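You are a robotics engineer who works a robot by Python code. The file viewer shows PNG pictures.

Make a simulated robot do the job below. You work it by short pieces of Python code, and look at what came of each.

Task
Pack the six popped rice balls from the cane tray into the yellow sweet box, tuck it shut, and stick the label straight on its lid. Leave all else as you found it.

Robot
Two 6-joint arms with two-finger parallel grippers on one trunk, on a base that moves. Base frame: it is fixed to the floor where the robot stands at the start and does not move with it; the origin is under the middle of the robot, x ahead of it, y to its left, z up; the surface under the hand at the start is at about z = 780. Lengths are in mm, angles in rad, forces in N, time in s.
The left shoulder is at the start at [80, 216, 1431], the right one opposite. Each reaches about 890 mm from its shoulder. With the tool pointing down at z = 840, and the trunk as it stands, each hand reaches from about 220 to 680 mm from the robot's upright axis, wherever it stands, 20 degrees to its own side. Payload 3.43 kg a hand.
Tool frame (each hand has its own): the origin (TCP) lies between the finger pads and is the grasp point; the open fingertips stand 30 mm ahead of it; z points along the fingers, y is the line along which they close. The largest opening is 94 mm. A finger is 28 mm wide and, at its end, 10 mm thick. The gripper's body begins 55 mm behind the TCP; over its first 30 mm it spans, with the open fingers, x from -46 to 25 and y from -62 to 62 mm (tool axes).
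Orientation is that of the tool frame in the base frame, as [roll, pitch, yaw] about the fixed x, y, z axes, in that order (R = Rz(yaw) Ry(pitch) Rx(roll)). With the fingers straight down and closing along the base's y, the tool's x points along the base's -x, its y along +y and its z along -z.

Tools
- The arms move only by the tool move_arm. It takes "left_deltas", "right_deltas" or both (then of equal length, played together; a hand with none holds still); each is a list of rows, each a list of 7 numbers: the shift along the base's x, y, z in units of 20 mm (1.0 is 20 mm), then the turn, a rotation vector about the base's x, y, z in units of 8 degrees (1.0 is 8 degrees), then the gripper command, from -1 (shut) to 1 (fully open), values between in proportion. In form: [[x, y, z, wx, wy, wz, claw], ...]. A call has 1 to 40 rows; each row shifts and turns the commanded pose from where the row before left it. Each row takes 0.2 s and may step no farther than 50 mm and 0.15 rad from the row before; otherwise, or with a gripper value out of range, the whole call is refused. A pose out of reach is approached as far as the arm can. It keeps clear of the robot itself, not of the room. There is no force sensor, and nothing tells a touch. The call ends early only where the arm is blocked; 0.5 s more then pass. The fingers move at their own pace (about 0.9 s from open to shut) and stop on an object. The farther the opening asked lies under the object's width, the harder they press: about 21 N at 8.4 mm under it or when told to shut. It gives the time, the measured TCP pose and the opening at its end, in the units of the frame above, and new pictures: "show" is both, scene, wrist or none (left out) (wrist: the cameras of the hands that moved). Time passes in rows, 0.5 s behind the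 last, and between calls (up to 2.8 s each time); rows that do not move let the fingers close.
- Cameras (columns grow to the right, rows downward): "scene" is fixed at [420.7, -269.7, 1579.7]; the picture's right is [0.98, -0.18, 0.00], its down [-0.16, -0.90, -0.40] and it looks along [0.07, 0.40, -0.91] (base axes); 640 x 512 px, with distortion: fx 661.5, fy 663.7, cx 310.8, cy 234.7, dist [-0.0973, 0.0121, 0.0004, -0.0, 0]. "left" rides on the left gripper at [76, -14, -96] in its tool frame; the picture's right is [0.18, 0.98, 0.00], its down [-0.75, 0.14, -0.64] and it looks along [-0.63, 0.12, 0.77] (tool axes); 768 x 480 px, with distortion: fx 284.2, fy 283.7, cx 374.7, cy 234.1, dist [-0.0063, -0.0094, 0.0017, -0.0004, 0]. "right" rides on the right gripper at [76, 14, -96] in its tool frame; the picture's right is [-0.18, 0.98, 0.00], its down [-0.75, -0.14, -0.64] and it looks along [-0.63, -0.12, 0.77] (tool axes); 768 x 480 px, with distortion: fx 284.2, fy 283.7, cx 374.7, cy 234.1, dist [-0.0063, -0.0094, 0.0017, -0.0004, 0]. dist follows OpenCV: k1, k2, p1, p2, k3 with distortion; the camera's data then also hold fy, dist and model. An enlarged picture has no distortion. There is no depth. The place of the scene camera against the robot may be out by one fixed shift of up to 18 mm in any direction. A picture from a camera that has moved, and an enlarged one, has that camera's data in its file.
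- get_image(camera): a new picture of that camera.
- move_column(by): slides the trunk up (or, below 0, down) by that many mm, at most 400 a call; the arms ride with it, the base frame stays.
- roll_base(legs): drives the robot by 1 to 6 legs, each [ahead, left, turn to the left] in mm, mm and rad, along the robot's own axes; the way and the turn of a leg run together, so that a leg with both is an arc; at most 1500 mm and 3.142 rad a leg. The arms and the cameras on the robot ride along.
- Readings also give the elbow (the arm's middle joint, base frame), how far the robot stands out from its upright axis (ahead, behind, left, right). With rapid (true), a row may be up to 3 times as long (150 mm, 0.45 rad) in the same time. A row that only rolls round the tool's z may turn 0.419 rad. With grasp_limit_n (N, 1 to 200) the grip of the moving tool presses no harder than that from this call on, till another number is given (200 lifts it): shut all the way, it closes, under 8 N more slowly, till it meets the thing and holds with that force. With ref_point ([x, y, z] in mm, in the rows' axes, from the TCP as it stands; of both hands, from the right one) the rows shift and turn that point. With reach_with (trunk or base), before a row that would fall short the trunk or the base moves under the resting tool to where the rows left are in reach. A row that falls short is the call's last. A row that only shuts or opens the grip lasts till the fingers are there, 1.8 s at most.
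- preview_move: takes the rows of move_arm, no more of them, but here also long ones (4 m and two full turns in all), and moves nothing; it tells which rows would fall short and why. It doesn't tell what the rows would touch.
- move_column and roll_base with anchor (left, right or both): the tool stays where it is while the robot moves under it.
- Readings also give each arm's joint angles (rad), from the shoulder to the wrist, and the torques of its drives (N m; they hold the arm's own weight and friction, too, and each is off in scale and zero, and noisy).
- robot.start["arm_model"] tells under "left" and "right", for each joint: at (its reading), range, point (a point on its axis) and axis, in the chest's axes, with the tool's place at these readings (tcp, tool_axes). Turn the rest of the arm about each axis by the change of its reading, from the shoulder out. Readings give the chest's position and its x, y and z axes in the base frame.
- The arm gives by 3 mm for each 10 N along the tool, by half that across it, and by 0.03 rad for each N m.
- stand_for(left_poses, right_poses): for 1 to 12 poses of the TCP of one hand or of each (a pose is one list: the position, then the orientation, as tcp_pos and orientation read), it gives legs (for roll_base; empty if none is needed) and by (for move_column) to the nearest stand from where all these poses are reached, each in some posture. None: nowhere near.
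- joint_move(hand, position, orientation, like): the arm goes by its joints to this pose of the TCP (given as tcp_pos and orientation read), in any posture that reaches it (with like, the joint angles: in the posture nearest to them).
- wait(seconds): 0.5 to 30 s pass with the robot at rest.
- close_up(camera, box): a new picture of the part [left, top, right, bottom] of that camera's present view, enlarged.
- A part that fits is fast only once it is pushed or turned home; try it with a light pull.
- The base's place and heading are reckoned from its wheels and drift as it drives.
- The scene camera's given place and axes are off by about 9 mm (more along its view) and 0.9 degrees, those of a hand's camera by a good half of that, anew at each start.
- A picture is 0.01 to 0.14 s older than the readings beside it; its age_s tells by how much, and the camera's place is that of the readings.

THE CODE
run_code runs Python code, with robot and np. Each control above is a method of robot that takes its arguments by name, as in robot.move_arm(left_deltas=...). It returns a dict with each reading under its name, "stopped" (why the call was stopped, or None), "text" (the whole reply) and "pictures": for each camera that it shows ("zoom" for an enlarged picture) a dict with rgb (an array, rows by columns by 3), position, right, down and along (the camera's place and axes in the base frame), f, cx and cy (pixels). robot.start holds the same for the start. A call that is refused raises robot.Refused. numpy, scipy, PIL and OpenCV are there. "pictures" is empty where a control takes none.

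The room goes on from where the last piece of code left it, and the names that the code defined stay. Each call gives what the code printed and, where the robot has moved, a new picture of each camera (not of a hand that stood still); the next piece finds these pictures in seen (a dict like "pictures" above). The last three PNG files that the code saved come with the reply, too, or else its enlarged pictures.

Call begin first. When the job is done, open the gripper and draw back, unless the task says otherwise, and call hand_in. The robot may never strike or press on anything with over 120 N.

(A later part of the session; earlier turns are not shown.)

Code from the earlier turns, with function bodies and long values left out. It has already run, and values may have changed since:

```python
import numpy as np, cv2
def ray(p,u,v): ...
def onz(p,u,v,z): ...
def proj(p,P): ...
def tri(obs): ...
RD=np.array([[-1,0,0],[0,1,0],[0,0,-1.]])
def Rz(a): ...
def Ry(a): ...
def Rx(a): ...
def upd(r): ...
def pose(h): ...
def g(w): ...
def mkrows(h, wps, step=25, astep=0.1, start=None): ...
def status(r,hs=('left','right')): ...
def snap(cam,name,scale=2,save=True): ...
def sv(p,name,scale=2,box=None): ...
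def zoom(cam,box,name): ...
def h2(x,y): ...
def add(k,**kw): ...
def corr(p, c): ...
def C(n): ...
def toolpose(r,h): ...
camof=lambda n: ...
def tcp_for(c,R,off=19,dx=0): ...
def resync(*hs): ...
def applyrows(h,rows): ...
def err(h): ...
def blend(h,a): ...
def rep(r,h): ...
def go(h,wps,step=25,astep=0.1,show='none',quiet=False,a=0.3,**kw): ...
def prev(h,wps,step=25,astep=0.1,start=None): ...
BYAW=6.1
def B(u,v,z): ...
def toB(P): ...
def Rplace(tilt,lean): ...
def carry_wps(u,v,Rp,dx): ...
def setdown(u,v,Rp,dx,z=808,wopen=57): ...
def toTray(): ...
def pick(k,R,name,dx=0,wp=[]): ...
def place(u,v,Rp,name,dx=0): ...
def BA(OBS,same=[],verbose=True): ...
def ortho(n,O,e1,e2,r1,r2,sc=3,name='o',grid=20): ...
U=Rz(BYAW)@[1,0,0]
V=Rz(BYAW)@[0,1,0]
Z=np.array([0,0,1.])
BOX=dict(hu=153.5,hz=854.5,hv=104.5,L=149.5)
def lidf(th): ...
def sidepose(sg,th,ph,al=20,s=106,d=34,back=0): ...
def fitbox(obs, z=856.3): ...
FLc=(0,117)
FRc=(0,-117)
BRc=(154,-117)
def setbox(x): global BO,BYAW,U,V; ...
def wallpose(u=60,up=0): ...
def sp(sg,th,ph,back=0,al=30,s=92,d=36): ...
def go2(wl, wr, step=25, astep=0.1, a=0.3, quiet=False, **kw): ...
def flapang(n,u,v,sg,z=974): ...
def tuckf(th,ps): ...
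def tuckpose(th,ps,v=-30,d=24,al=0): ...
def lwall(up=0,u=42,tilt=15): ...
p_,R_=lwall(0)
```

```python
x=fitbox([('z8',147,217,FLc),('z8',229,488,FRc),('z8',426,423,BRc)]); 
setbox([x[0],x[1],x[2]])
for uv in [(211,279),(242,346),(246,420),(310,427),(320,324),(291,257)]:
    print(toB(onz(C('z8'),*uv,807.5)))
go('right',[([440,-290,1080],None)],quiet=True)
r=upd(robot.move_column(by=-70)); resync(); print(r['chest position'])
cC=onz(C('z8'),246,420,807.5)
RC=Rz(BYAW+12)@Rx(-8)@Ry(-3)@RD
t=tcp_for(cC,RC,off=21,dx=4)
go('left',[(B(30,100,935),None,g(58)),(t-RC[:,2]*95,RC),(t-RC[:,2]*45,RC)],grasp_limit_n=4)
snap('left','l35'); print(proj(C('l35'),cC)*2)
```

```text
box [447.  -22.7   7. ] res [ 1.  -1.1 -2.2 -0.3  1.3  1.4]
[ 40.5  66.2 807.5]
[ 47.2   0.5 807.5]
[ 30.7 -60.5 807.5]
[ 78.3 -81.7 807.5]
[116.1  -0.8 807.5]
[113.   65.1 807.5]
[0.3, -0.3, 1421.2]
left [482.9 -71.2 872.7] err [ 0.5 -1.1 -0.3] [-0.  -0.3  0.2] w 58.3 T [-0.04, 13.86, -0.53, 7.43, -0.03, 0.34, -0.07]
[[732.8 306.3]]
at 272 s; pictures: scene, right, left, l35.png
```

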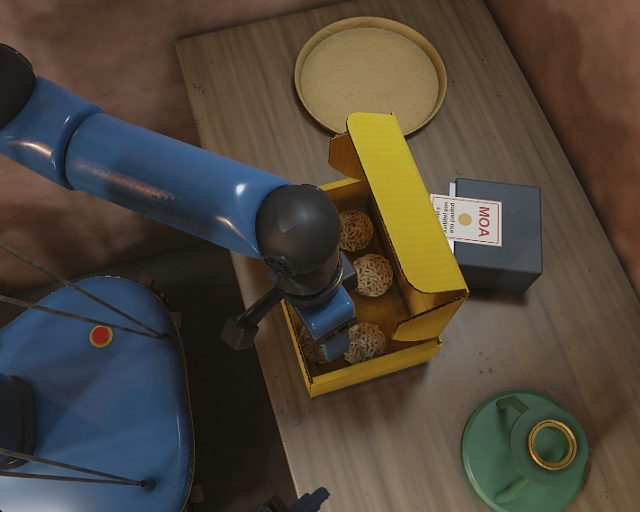

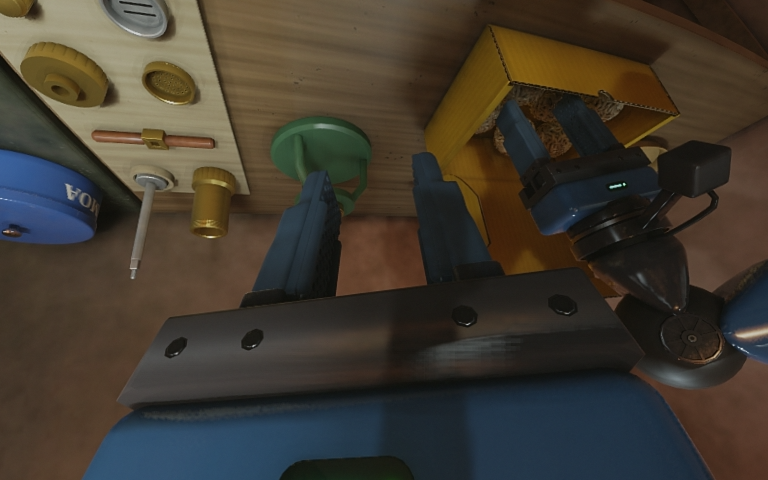

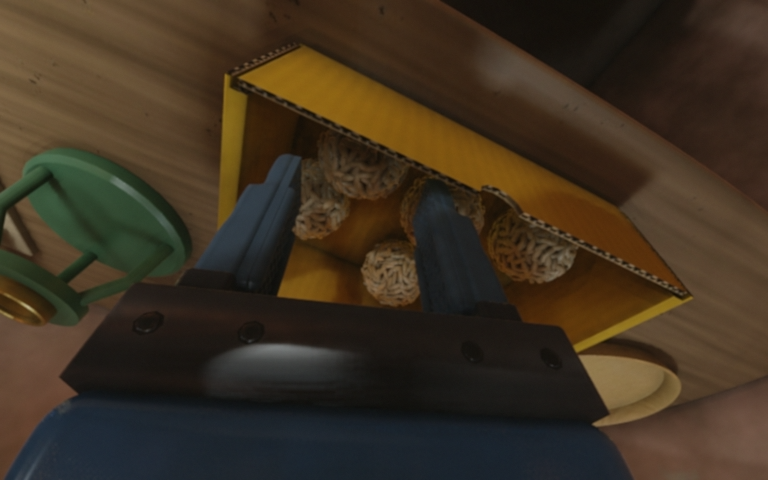

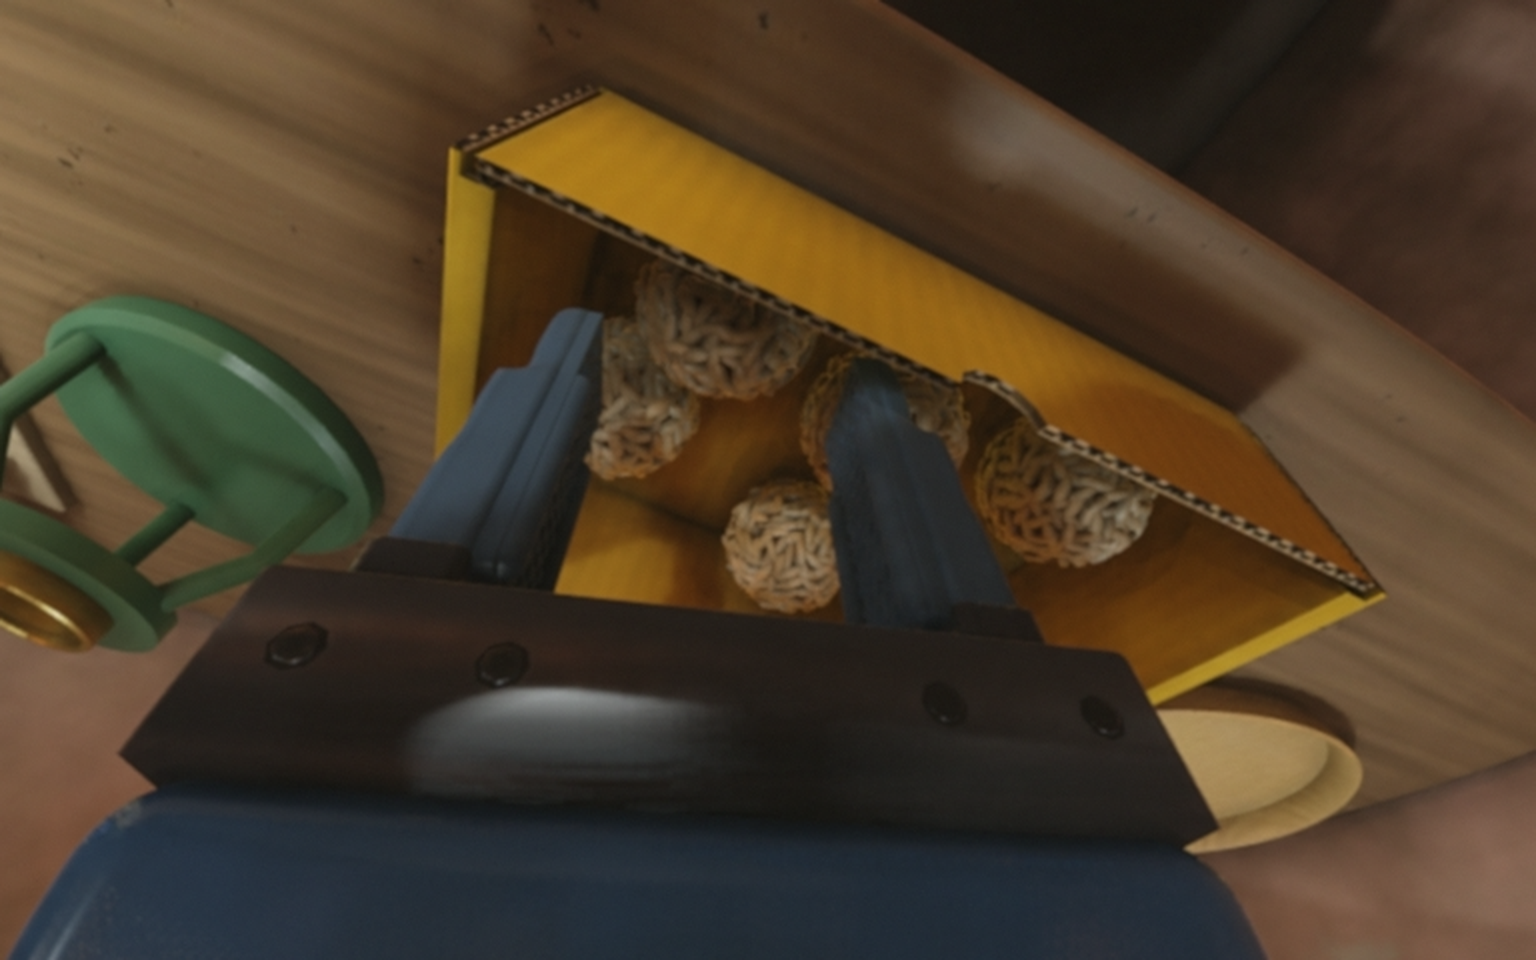

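```python
go('left',[(t-RC[:,2]*20,RC)],step=8,quiet=True)
go('left',[(t,RC)],step=4)
go('left',[(None,None,-1,1)],grasp_limit_n=4,quiet=True)
r=go('left',[(None,None,-1,2)])
assert 47<r['left_gripper_width']<56
go('left',[(t+U*3+[0,0,20],RC,-1,4),(t+U*3+[0,0,90],RC,-1),(B(20,170,935),Rz(BYAW)@Ry(-10)@RD,-1)],step=20)
zoom('scene',[240,160,460,400],'z9');
```

```text
left [486.3 -74.1 827.4] err [-0.3  1.2 -1.1] [ 0.  -0.4  0.2] w 58.3 T [-0.46, 14.32, -0.41, 7.38, -0.09, 0.26, 0.04]
left [484.8 -73.1 828.5] err [-1.2  1.2  0.2] [ 0.1 -0.1  0.1] w 51.0 T [-0.24, 14.77, -0.62, 6.93, -0.12, 0.44, -0.01]
left [448.4 147.5 935.2] err [ 2.2 -1.   0.2] [0.3 0.1 0.2] w 51.0 T [-0.5, 8.22, -0.53, 7.09, -0.28, 0.44, 0.0]
at 281 s; pictures: scene, left, z9.png
```

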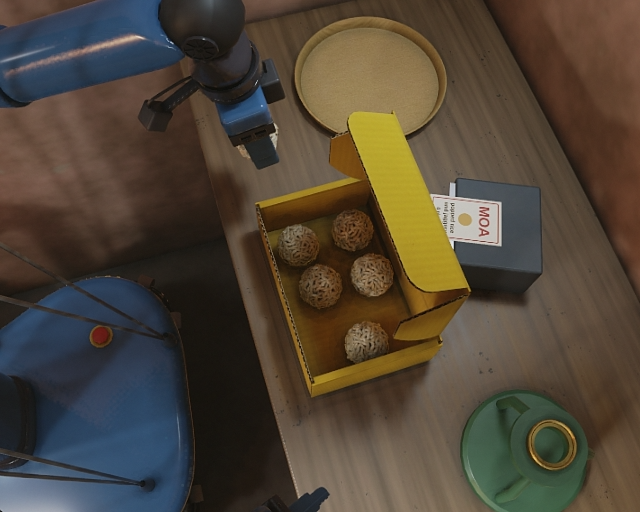

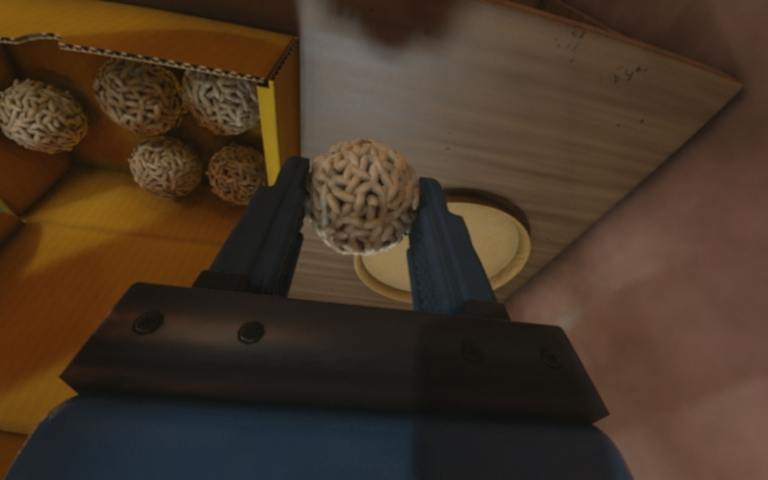

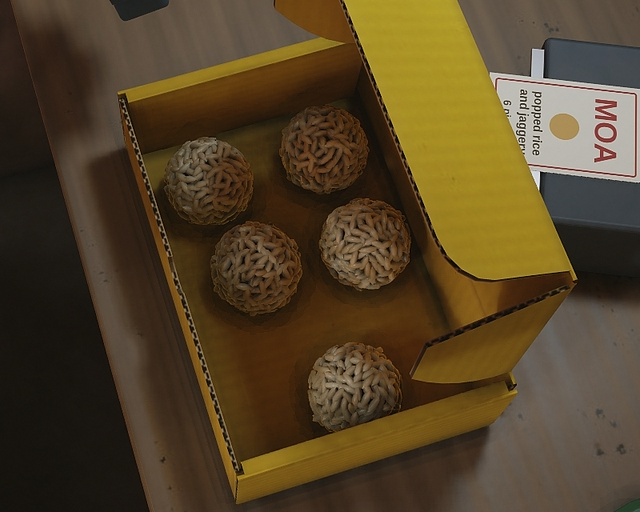

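```python
x=fitbox([('z9',117,93,FLc),('z9',237,477,FRc),('z9',518,388,BRc)]); setbox(x)
for uv in [(209,181),(255,268),(355,388),(365,244),(324,149)]:
    print(toB(onz(C('z9'),*uv,807.5)))
cD=onz(C('z9'),355,388,807.5)
def RDg(tilt,lean=8): return Rz(BYAW)@Ry(-tilt)@Rx(-lean)@Rz(-90)@RD
R_=RDg(12); t=tcp_for(cD,R_,off=20)
w=[(B(-10,-150,960),Rz(-40)@Ry(-10)@RD,g(62)),(t-R_[:,2]*85-U*45,R_),(t-R_[:,2]*80,R_),(t-R_[:,2]*42,R_)]
cD2=B(110,-60,809.5)
prev('right',w+[(t,R_),(tcp_for(cD2,RDg(22),off=20),RDg(22))],step=50,astep=.15)
go('right',w,grasp_limit_n=4)
snap('right','r11'); print(proj(C('r11'),cD)*2)
```

```text
box [448.  -23.    7.1] res [ 0.1 -0.8 -1.7  0.6  1.7  0.2]
[ 40.1  66.6 807.5]
[ 49.3   5.5 807.5]
[ 81.  -80.2 807.5]
[116.2  -0.1 807.5]
[113.4  65.5 807.5]
every row is in reach
right [524.8 -86.2 868.4] err [ 0.3 -0.6  0.8] [-0.2 -0.2 -0.1] w 61.5 T [-0.64, 12.63, 0.05, 7.21, -0.3, 0.22, 0.11]
[[740.3 306.9]]
at 286 s; pictures: scene, right, r11.png
```

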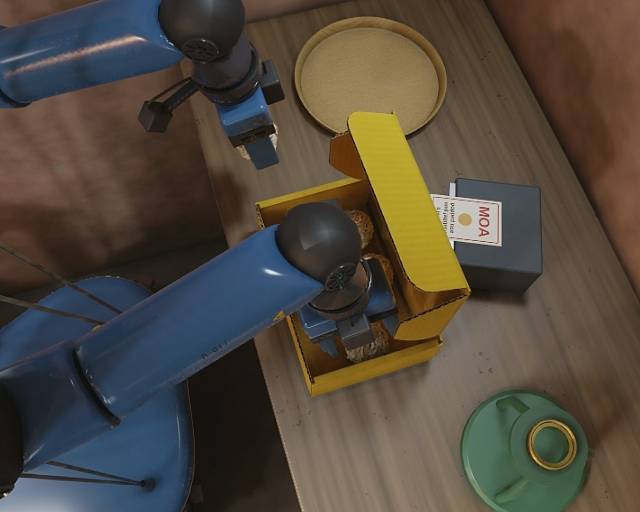

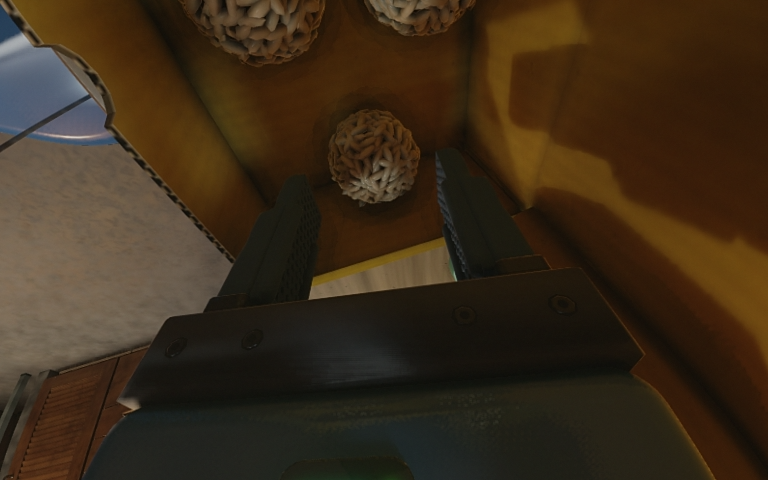

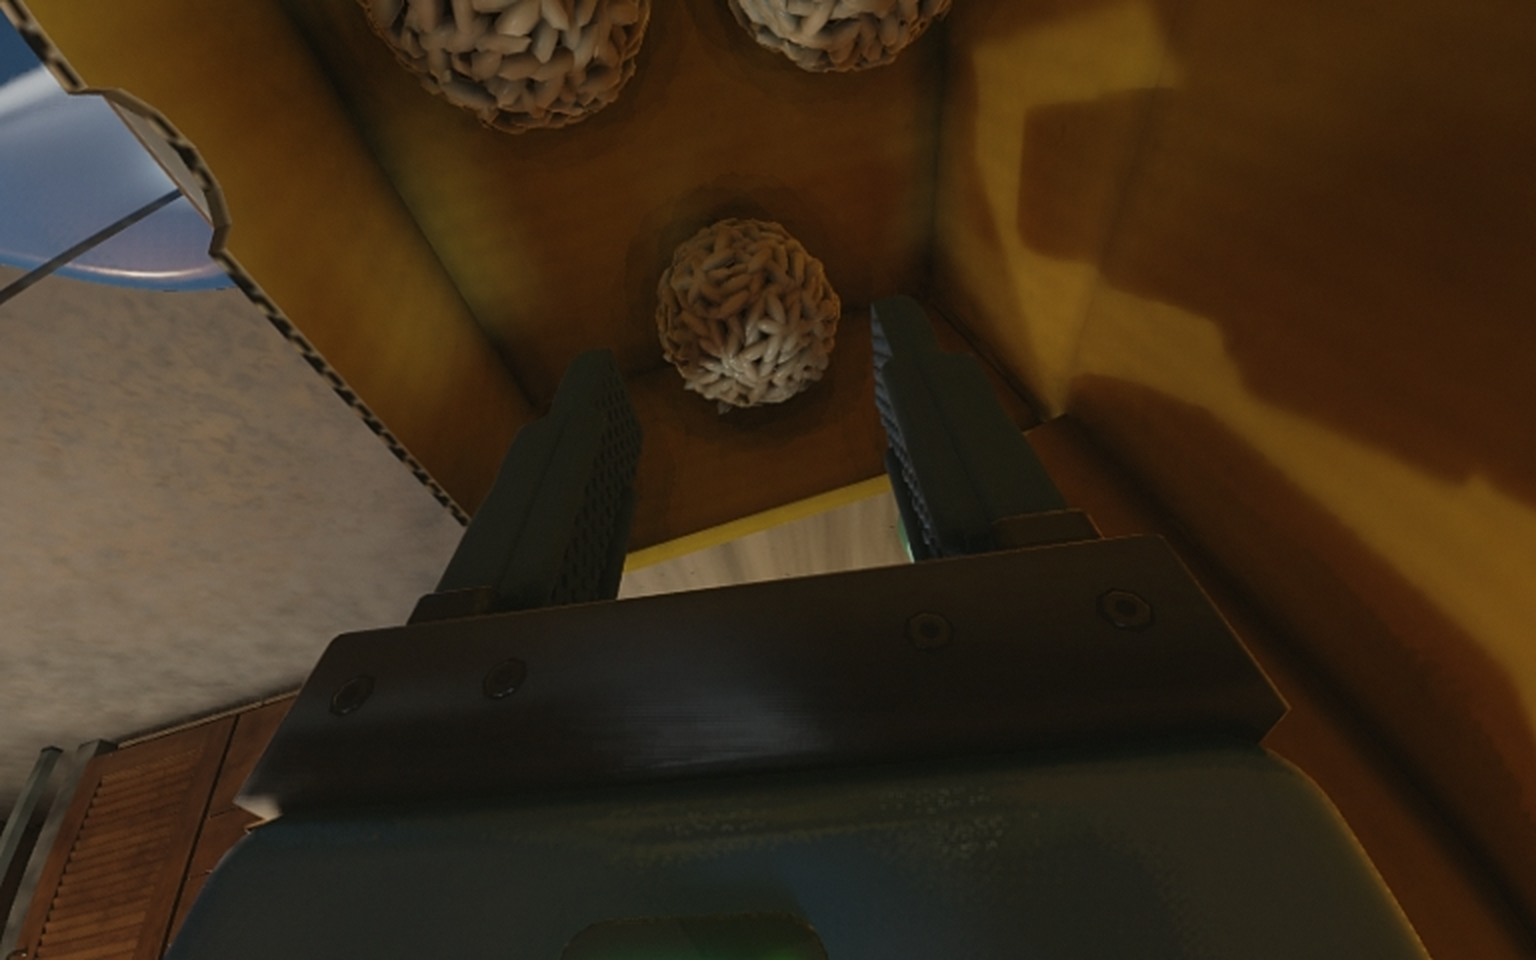

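```python
c2=onz(C('r11'),*h2(748,313),807.5); print(toB(c2)); cD=0.3*cD+0.7*c2
t=tcp_for(cD,R_,off=20)
go('right',[(t,R_)],step=7)
go('right',[(None,None,-1,1)],quiet=True); r=go('right',[(None,None,-1,2)])
assert 47<r['right_gripper_width']<56
R2=RDg(22); t2=tcp_for(B(109,-61,808.5),R2,off=20)
go('right',[(t+[0,0,8]+V*4,R_,-1,3),(t2+[0,0,8],R2,-1,8),(t2,R2,-1,4)])
go('right',[(None,None,g(58),1)],quiet=True); go('right',[(None,None,g(58),2)])
go('right',[(t2-R2[:,2]*20,R2,None,4),(t2-R2[:,2]*85,R2)],step=15)
snap('right','r12',scale=1)
go('right',[(t2-R2[:,2]*95-U*50,R_),(B(-10,-230,980),Rz(-20)@Ry(-15)@RD)])
zoom('scene',[240,160,460,400],'z10');
```

```text
[ 82.7 -82.7 807.5]
right [534.7 -92.5 828.3] err [-0.5 -0.6  1.4] [-0.3 -0.  -0.1] w 61.5 T [-0.3, 13.14, 0.2, 7.2, -0.26, 0.33, 0.08]
right [535.9 -91.7 828. ] err [0.6 0.3 0.5] [-0.2 -0.   0. ] w 53.3 T [-0.36, 12.77, 0.3, 6.15, -0.22, 0.35, 0.11]
right [556.5 -67.9 828.4] err [0.5 0.4 1.5] [-0.2 -0.1 -0. ] w 53.3 T [-0.33, 12.82, 0.27, 5.72, -0.24, 0.45, 0.21]
right [555.8 -68.  827.2] err [-0.2  0.1 -0.1] [-0.1 -0.  -0. ] w 58.3 T [-0.55, 13.17, 0.17, 6.69, -0.3, 0.42, 0.16]
right [523.1 -60.4 904.8] err [-0.1  0.  -0.1] [-0.3 -0.   0.1] w 58.3 T [-0.5, 12.52, 0.26, 6.76, -0.54, 0.4, 0.19]
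right [ 465.6 -253.5  979.3] err [-0.8 -1.  -0.7] [ 0.2  0.2 -0. ] w 58.3 T [-0.51, 8.58, 0.32, 6.74, -0.26, 0.41, 0.18]
at 300 s; pictures: scene, right, r12.png, z10.png
```

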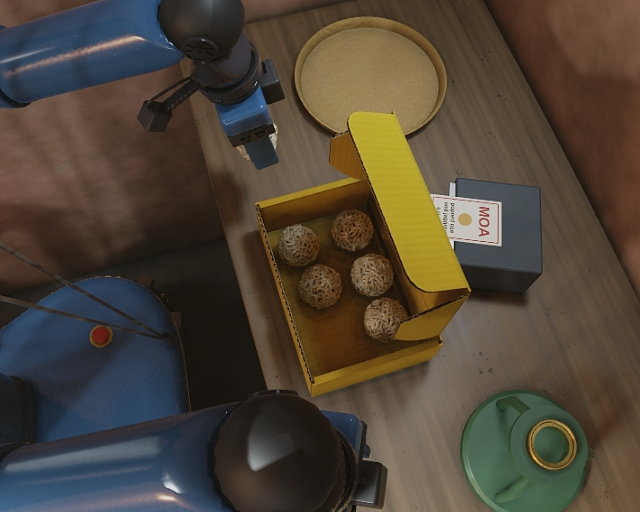

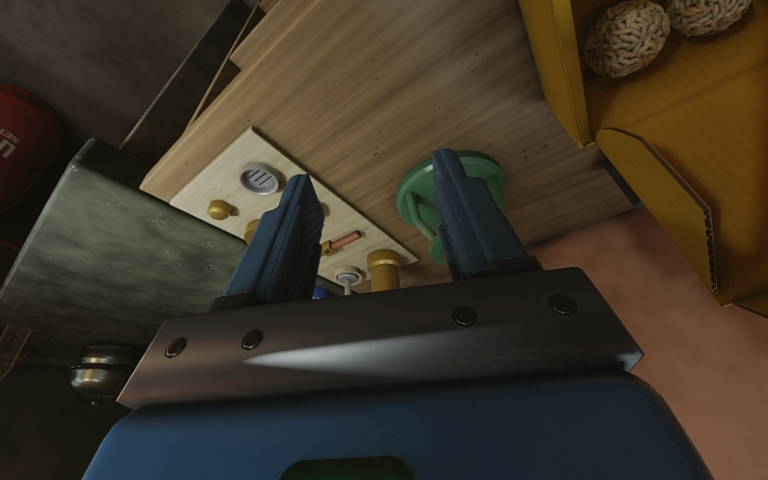

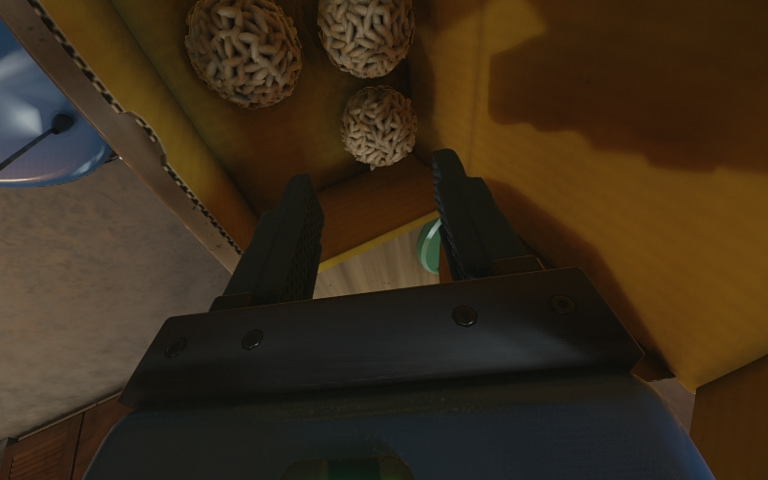

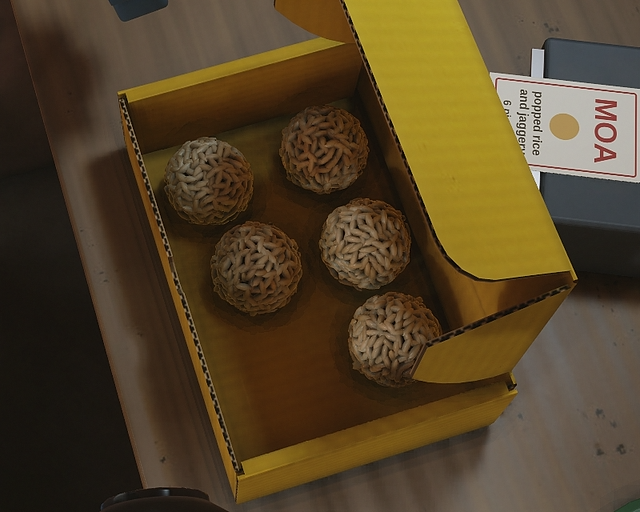

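```python
print(toB(onz(C('z10'),394,339,807.5)))
Rp=Rz(BYAW)@Rx(-8)@Ry(-8)@RD
t=tcp_for(B(55,-61,808.5),Rp,off=21,dx=4)
go('left',[(t-Rp[:,2]*95-U*10,Rp,-1),(t-Rp[:,2]*12,Rp,-1)],step=20)
go('left',[(t,Rp,-1)],step=4)
go('left',[(None,None,g(57),1)],quiet=True);go('left',[(None,None,g(57),2)])
go('left',[(t-Rp[:,2]*20,Rp,None,4),(t-Rp[:,2]*95-U*10,Rp)],step=15)
go('left',[(B(0,190,950),Rz(BYAW-20)@Ry(-15)@RD)])
zoom('scene',[240,160,460,400],'z11');
```

```text
[112.3 -59.9 807.5]
left [509.5 -72.  842.6] err [0.6 0.3 1.2] [ 0.1 -0.  -0.1] w 51.0 T [-0.49, 14.72, -0.58, 7.64, -0.16, 0.33, 0.0]
left [511.7 -75.2 829.5] err [ 1.  -1.5 -0.1] [ 0.1 -0.1 -0.1] w 51.0 T [-0.15, 15.24, -0.5, 7.56, -0.09, 0.39, -0.04]
left [511.  -73.8 828.9] err [-0.   0.3 -0.5] [ 0.1 -0.  -0.1] w 56.8 T [-0.43, 15.39, -0.59, 7.11, -0.12, 0.4, -0.03]
left [485.8 -63.6 924.6] err [-0.3 -0.   1.8] [ 0.1 -0.1 -0.1] w 56.8 T [-0.08, 14.07, -0.44, 7.08, -0.06, 0.32, -0.05]
left [425.3 165.3 951. ] err [ 0.8 -0.2  1. ] [-0.4  0.3  0. ] w 56.8 T [-0.78, 6.61, -0.44, 6.75, -0.18, 0.36, 0.02]
at 311 s; pictures: scene, left, z11.png
```

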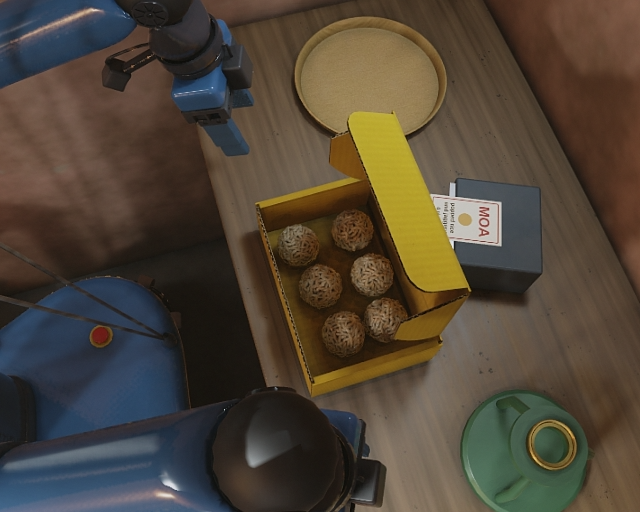

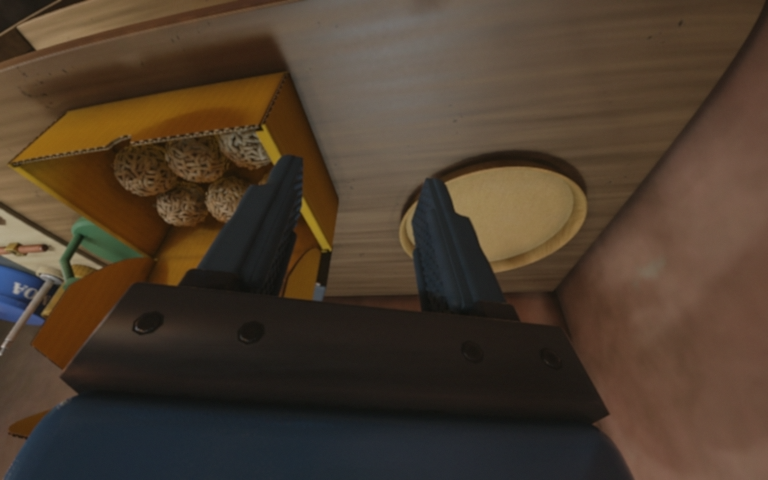

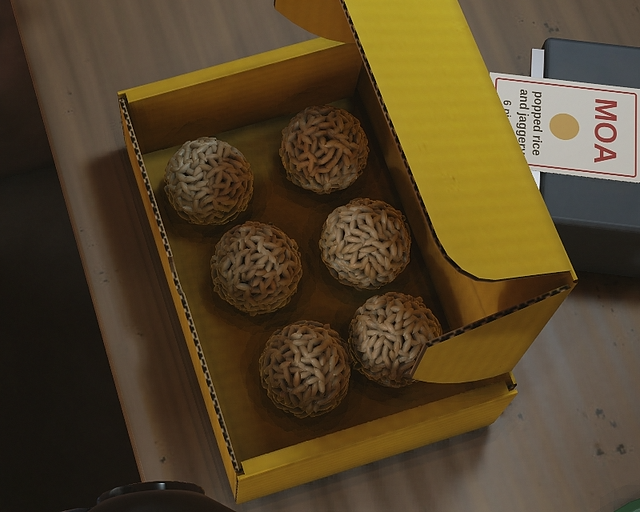

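```python
print('label NL',toB(onz(C('z8'),409,203,852)),'strip',toB(onz(C('z8'),438,186,848)),'disp',toB(onz(C('z8'),447,180,851)))
print('Lflap',flapang('z8',259,120,1),'Rflap',flapang('z8',359,397,-1))
print('BRb',toB(onz(C('z11'),490,427,778.3)),'BR',toB(onz(C('z11'),518,388,856)))
def stoppose(gap=0,v=76,z=822,back=0):
    zt=Rz(BYAW+(-22))@np.array([0,-np.sin(np.radians(42)),-np.cos(np.radians(42))])
    y=Rz(BYAW-22)@np.array([1,0,0.]); x=np.cross(y,zt)
    R=np.stack([x,y,zt],1)
    # front finger's outer tip edge, its nearest corner touches the back wall
    cs=[R@np.array([sx*13,-10,30]) for sx in (-1,1)]
    m=min(c@U for c in cs); cm=(cs[0]+cs[1])/2
    p=B(155.5+gap,v,z)-cm+U*(cm@U-m)
    return p-back*zt,R
p_,R_=stoppose(); print(R_.round(2).tolist(),toB(p_))
for nm,t_ in dict(step=(0,-17,2),stepA=(15,-17,2),stepB=(-15,-17,2),railA=(25,-62,-55),railB=(-20,-62,-55),railC=(25,62,-55),railD=(-20,62,-55),motor=(-46,-18,-55),cam=(76,-14,-96),wrist=(0,0,-205),tipback=(-13,10,30)).items(): print(nm,toB(p_+R_@np.array(t_)))
from scipy.optimize import brentq
WV=50.; VP=74
def pushpose(th,ps,hover=2.0,dA=43,off=0,beta=None):
    K,dh,on=tuckf(th,ps); sh,n=lidf(th); e=ps-th
    def frame(b):
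        b=np.radians(b); return np.sin(b)*U-np.cos(b)*Z, np.cos(b)*U+np.sin(b)*Z   # tool z, direction A->Bf
    A=K+VP*V+dA*dh+(1.5+off)*on
    H=B(BOX['hu'],0,BOX['hz'])
    def hb(b): return -(A+WV*frame(b)[1]-H)@n-1.5-hover
    try: bb=brentq(hb,e-60,e+20)
    except ValueError: bb=-99
    b=max(25,bb) if beta is None else beta
    z,yy=frame(b)
    if b>e: A=A+10*dh+10*yy
    x=-V; y=np.cross(z,x)
    return A+WV/2*yy-30*z,np.stack([x,y,z],1),b
PATH=np.array([(90,58),(80,62),(70,69),(60,78),(50,86),(42,95),(35,103),(30,106),(23,106)],float)
psi=lambda th: float(np.interp(-th,-PATH[:,0],PATH[:,1]))
for th in (90,80,70,60,50,45,40,35,30,27,23):
    p,R,b=pushpose(th,psi(th)); K,dh,on=tuckf(th,psi(th)); print(th,psi(th),round(b,1),toB(p),'tip',toB(K+69*dh))
prev('left',[(B(110,230,950),Rz(-60)@Ry(-25)@RD),stoppose(10,back=70),stoppose(0)],step=60,astep=.3)
prev('right',[(B(10,-60,1100),Rz(50)@Ry(-25)@RD),(pushpose(90,58,off=25)[:2])]+[pushpose(th,psi(th))[:2] for th in range(90,22,-6)],step=60,astep=.3)
```

```text
label NL [214.   64.5 852. ] strip [245.2  73.8 848. ] disp [253.6  75.5 851. ]
Lflap (array([ 91.1, 109.2, 974. ]), np.float64(85.71574776032806)) Rflap (array([  86.5, -107.5,  974. ]), np.float64(87.4094710400951))
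BRb [ 153.3 -119.8  778.3] BR [ 155.8 -117.   856. ]
[[0.19, 0.97, -0.17], [0.72, -0.26, -0.65], [-0.67, 0.0, -0.74]] [175.9  90.9 844.3]
step [159.6  96.  842.8]
stepA [163.8 106.3 832.8]
stepB [155.5  85.7 852.8]
railA [139.2 165.4 868.4]
railB [126.6 134.4 898.5]
railC [254.1 119.  868.4]
railD [241.6  88.  898.5]
motor [160.2 100.  915.9]
cam [208.2 208.  864.8]
wrist [227.3 218.  996.6]
tipback [174.   59.6 830.7]
90 58.0 25 [ 128.4   74.  1075.3] tip [  95.    -0.  1040.6]
80 62.0 25 [  96.6   74.  1061.5] tip [  61.9   -0.  1023.1]
70 69.0 25 [  68.4   74.  1039.4] tip [ 33.4  -0.  996.2]
60 78.0 25 [  46.9   74.  1011. ] tip [ 13.1   0.  962.6]
50 86.0 25 [ 31.7  74.  982.7] tip [  1.6  -0.  928.5]
45 91.625 25 [ 27.1  74.  967.7] tip [  0.4  -0.  910.1]
40 97.28571428571429 25 [ 24.5  74.  953. ] tip [  1.7  -0.  892.5]
35 103.0 25 [ 23.5  74.  938.7] tip [  5.2   0.  876.3]
30 106.0 25 [ 22.2  74.  925.6] tip [  7.3   0.  862.3]
27 106.0 25 [ 20.6  74.  918.2] tip [  7.1   0.  854.6]
23 106.0 25 [ 19.1  74.  908.2] tip [  7.5  -0.  844.4]
left hand would fall short: row 6, 7, 8 (row 6: the arm is stretched; short by 11.0 mm and 0.052 rad; the last pose is in reach with the trunk moved by -150.0 mm; with reach_with the robot looks for a place from which the rows are in reach)
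right hand would fall short: row 5, 6 (row 5: joint 5 at its end (1 is at the shoulder); short by 22.0 mm and 0.122 rad; another posture of the arm reaches the last pose; with reach_with the robot looks for a place from which the rows are in reach)
at 311 s; pictures: scene
```

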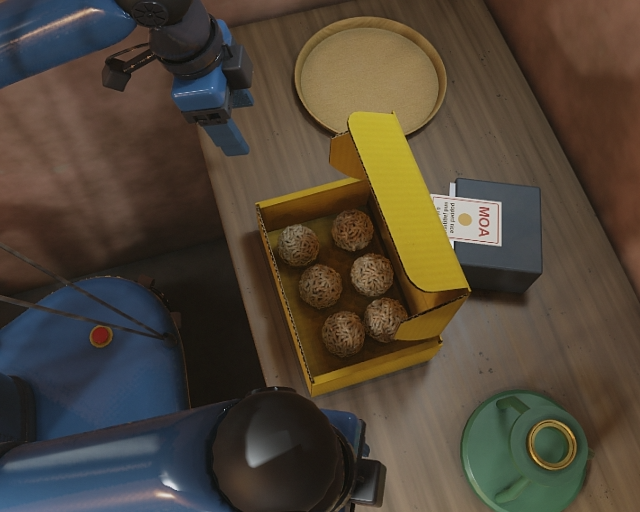

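```python
def stoppose(gap=0,v=74,z=820,back=0,lean=45,tl=8):
    R=Rz(BYAW)@Rx(-lean)@Ry(tl)@RD
    tipedge=B(155.5+gap,v,z)
    return tipedge-R@np.array([13.5,0,30])-back*R[:,2],R
p_,R_=stoppose(); print(R_.round(2).tolist(),toB(p_))
for nm,t_ in dict(stepA=(16,-17,2),stepB=(16,17,2),railA=(25,-62,-55),railC=(25,62,-55),motor=(-46,-18,-55),cam=(76,-14,-96),wrist=(0,0,-205),tipback=(-13,-10,30)).items(): print(nm,toB(p_+R_@np.array(t_)))
_pp=pushpose
def pushpose(th,ps,off=0,beta=42,dA=43): return _pp(th,ps,off=off,beta=beta,dA=dA)[:2]
r=upd(robot.move_column(by=-45)); resync(); print(r['chest position'])
prev('left',[(B(60,230,930),Rz(BYAW)@Rx(-25)@RD),stoppose(18,back=70),stoppose(0)],step=60,astep=.3)
prev('right',[(B(-30,-150,1040),Rz(BYAW)@Ry(-42)@Rz(45)@RD),(B(10,0,1100),pushpose(90,58)[1]),(pushpose(90,58,off=25))]+[pushpose(th,psi(th)) for th in range(90,22,-6)],step=60,astep=.3)
```

```text
[[-0.99, -0.09, -0.05], [-0.02, 0.7, -0.71], [0.1, -0.71, -0.7]] [173.   93.7 839.7]
stepA [156.9  81.8 851.9]
stepB [156.9 105.9 827.8]
railA [155.9  90.8 924.5]
railC [155.9 178.5 836.8]
motor [226.3 114.9 886.4]
cam [111.1 158.5 924.3]
wrist [201.6 237.2 983.2]
tipback [181.7  64.3 824.5]
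[-1.1, 0.4, 1377.3]
every row is in reach
every row is in reach
at 312 s; pictures: scene, right, left
```

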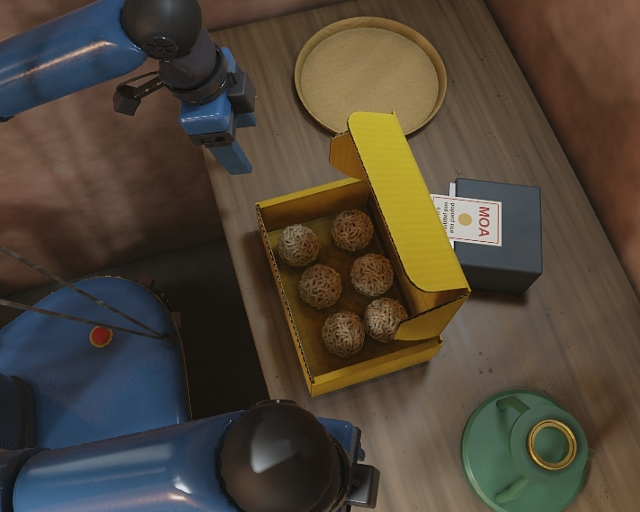

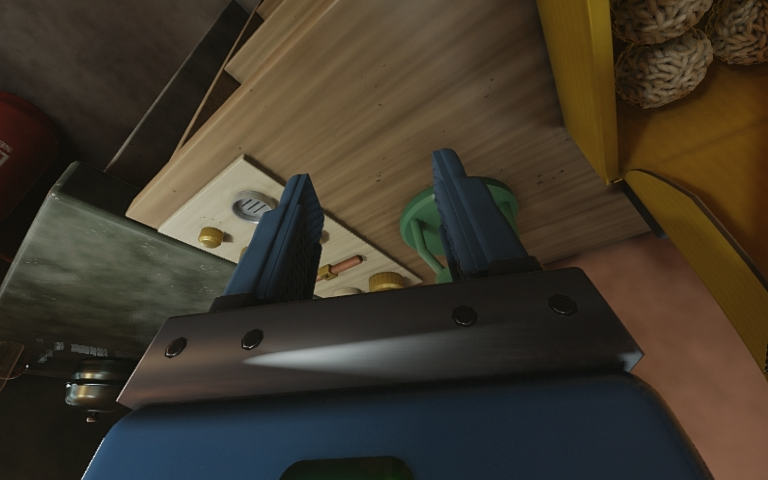

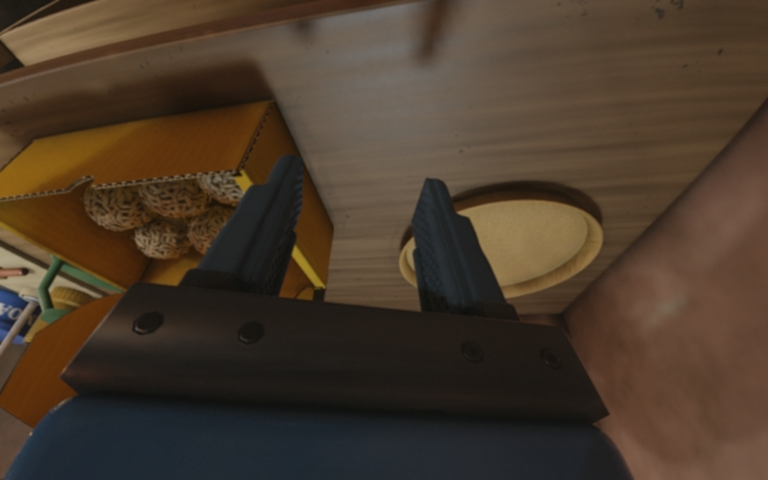

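```python
go('left',[(B(60,230,930),Rz(BYAW)@Rx(-25)@RD,g(28)),stoppose(14,back=120),stoppose(14,back=60)],grasp_limit_n=200)
go('left',[stoppose(9,back=0)],step=12)
snap('left','l36'); zoom('scene',[320,60,500,260],'z12');
```

```text
left [626.3 135.  880.6] err [ 1.2 -0.8 -1.1] [ 0.2 -0.2 -0. ] w 27.7 T [-0.07, 18.78, -0.66, 6.77, 0.64, -0.16, 0.04]
left [617.   93.6 839.9] err [-0.   1.2  0.2] [ 0.2 -0.2 -0. ] w 27.7 T [-0.6, 18.64, -0.54, 6.45, 0.57, -0.19, 0.02]
at 317 s; pictures: scene, left, l36.png, z12.png
```

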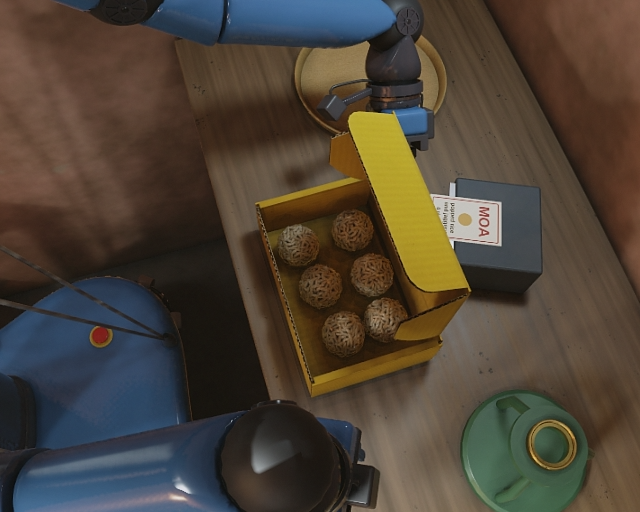

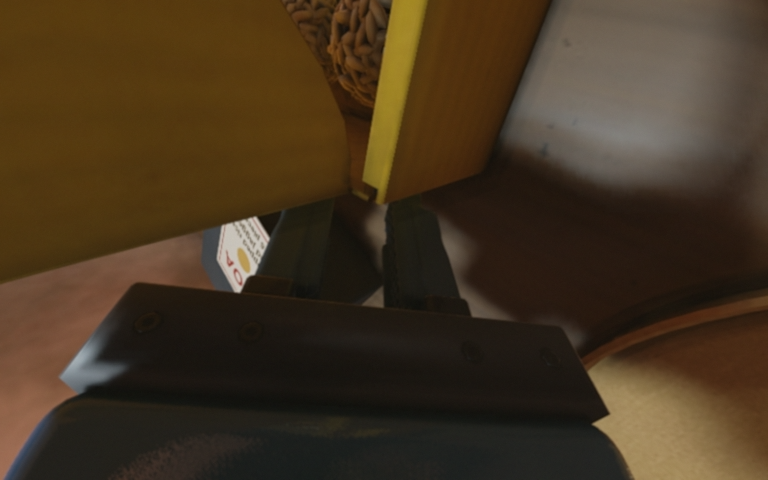

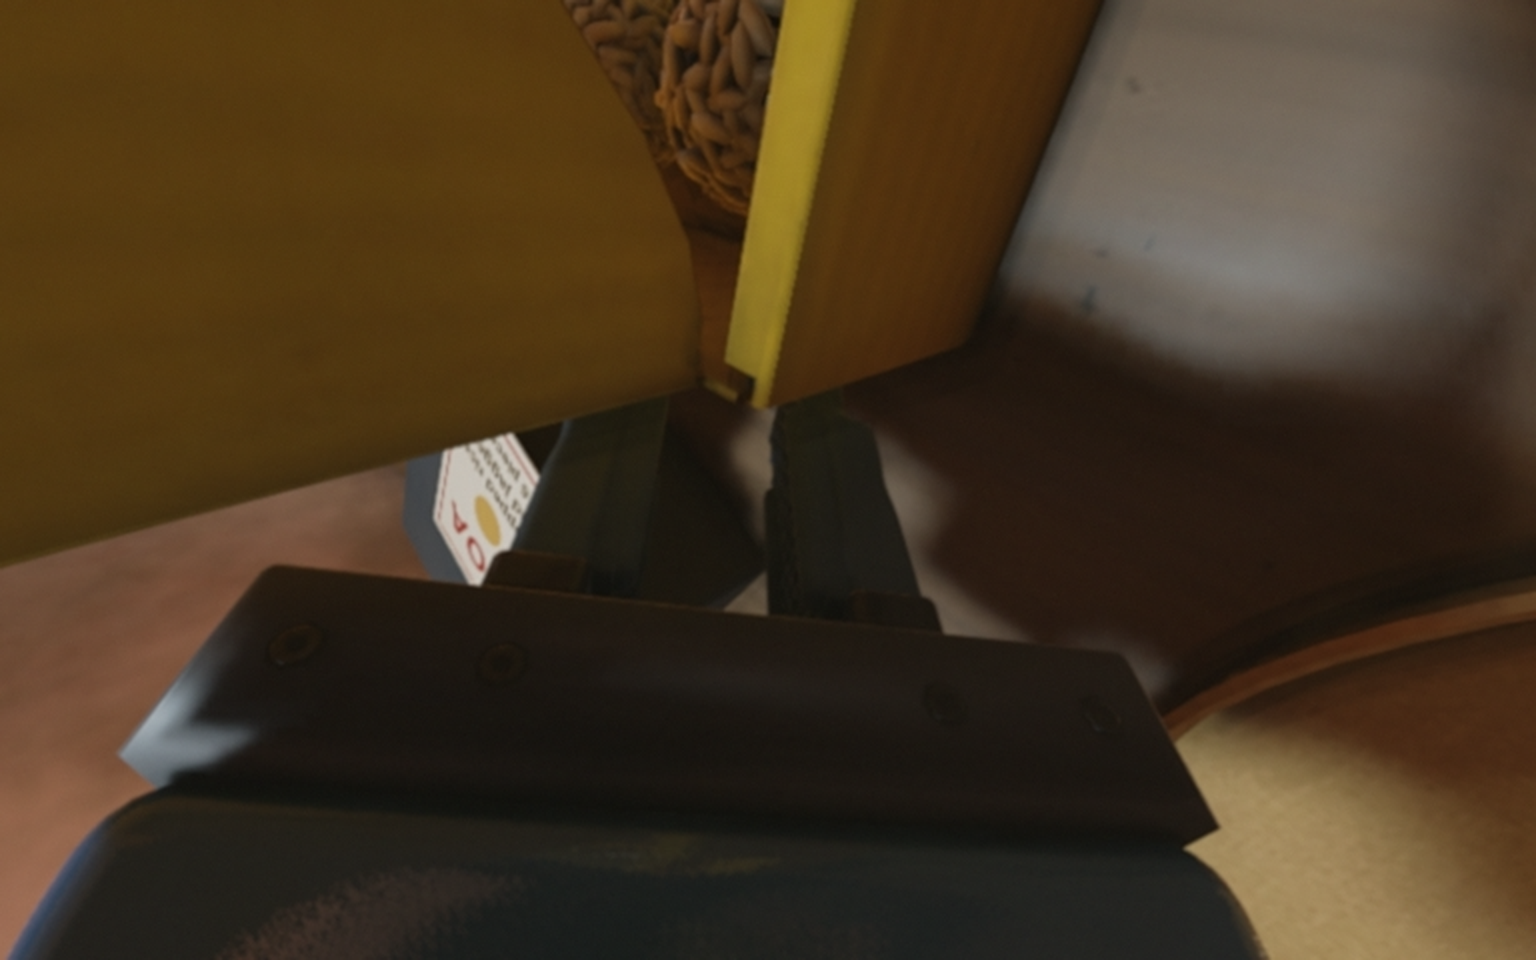

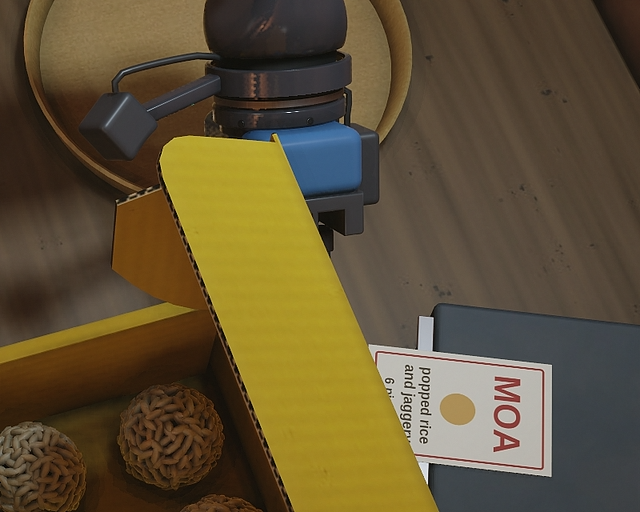

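```python
print(toB(onz(C('l36'),*h2(768,408),856.3)),toB(onz(C('l36'),*h2(967,344),778.3)))
go('left',[stoppose(2.0)],step=2)
snap('left','l37',scale=1)
go('right',[(B(-30,-150,1040),Rz(BYAW)@Ry(-42)@Rz(45)@RD,g(WV)),(B(10,0,1100),pushpose(90,58)[1]),(pushpose(90,58,off=30)),(pushpose(90,58,off=10))],grasp_limit_n=200)
snap('right','r13');
```

```text
[154.3 117.5 856.3] [156.9 114.  778.3]
left [611.4  90.9 837.9] err [ 1.3 -0.6 -1.8] [ 0.2 -0.1  0. ] w 27.7 T [-0.43, 18.84, -0.45, 6.07, 0.73, -0.22, -0.02]
right [ 559.2   64.5 1087.4] err [ 0.7 -0.8 -0.2] [-0.2 -0.1  0.1] w 50.1 T [-0.67, 16.28, 0.41, 5.71, -0.53, 0.73, 0.17]
at 324 s; pictures: scene, right, left, l37.png, r13.png
```

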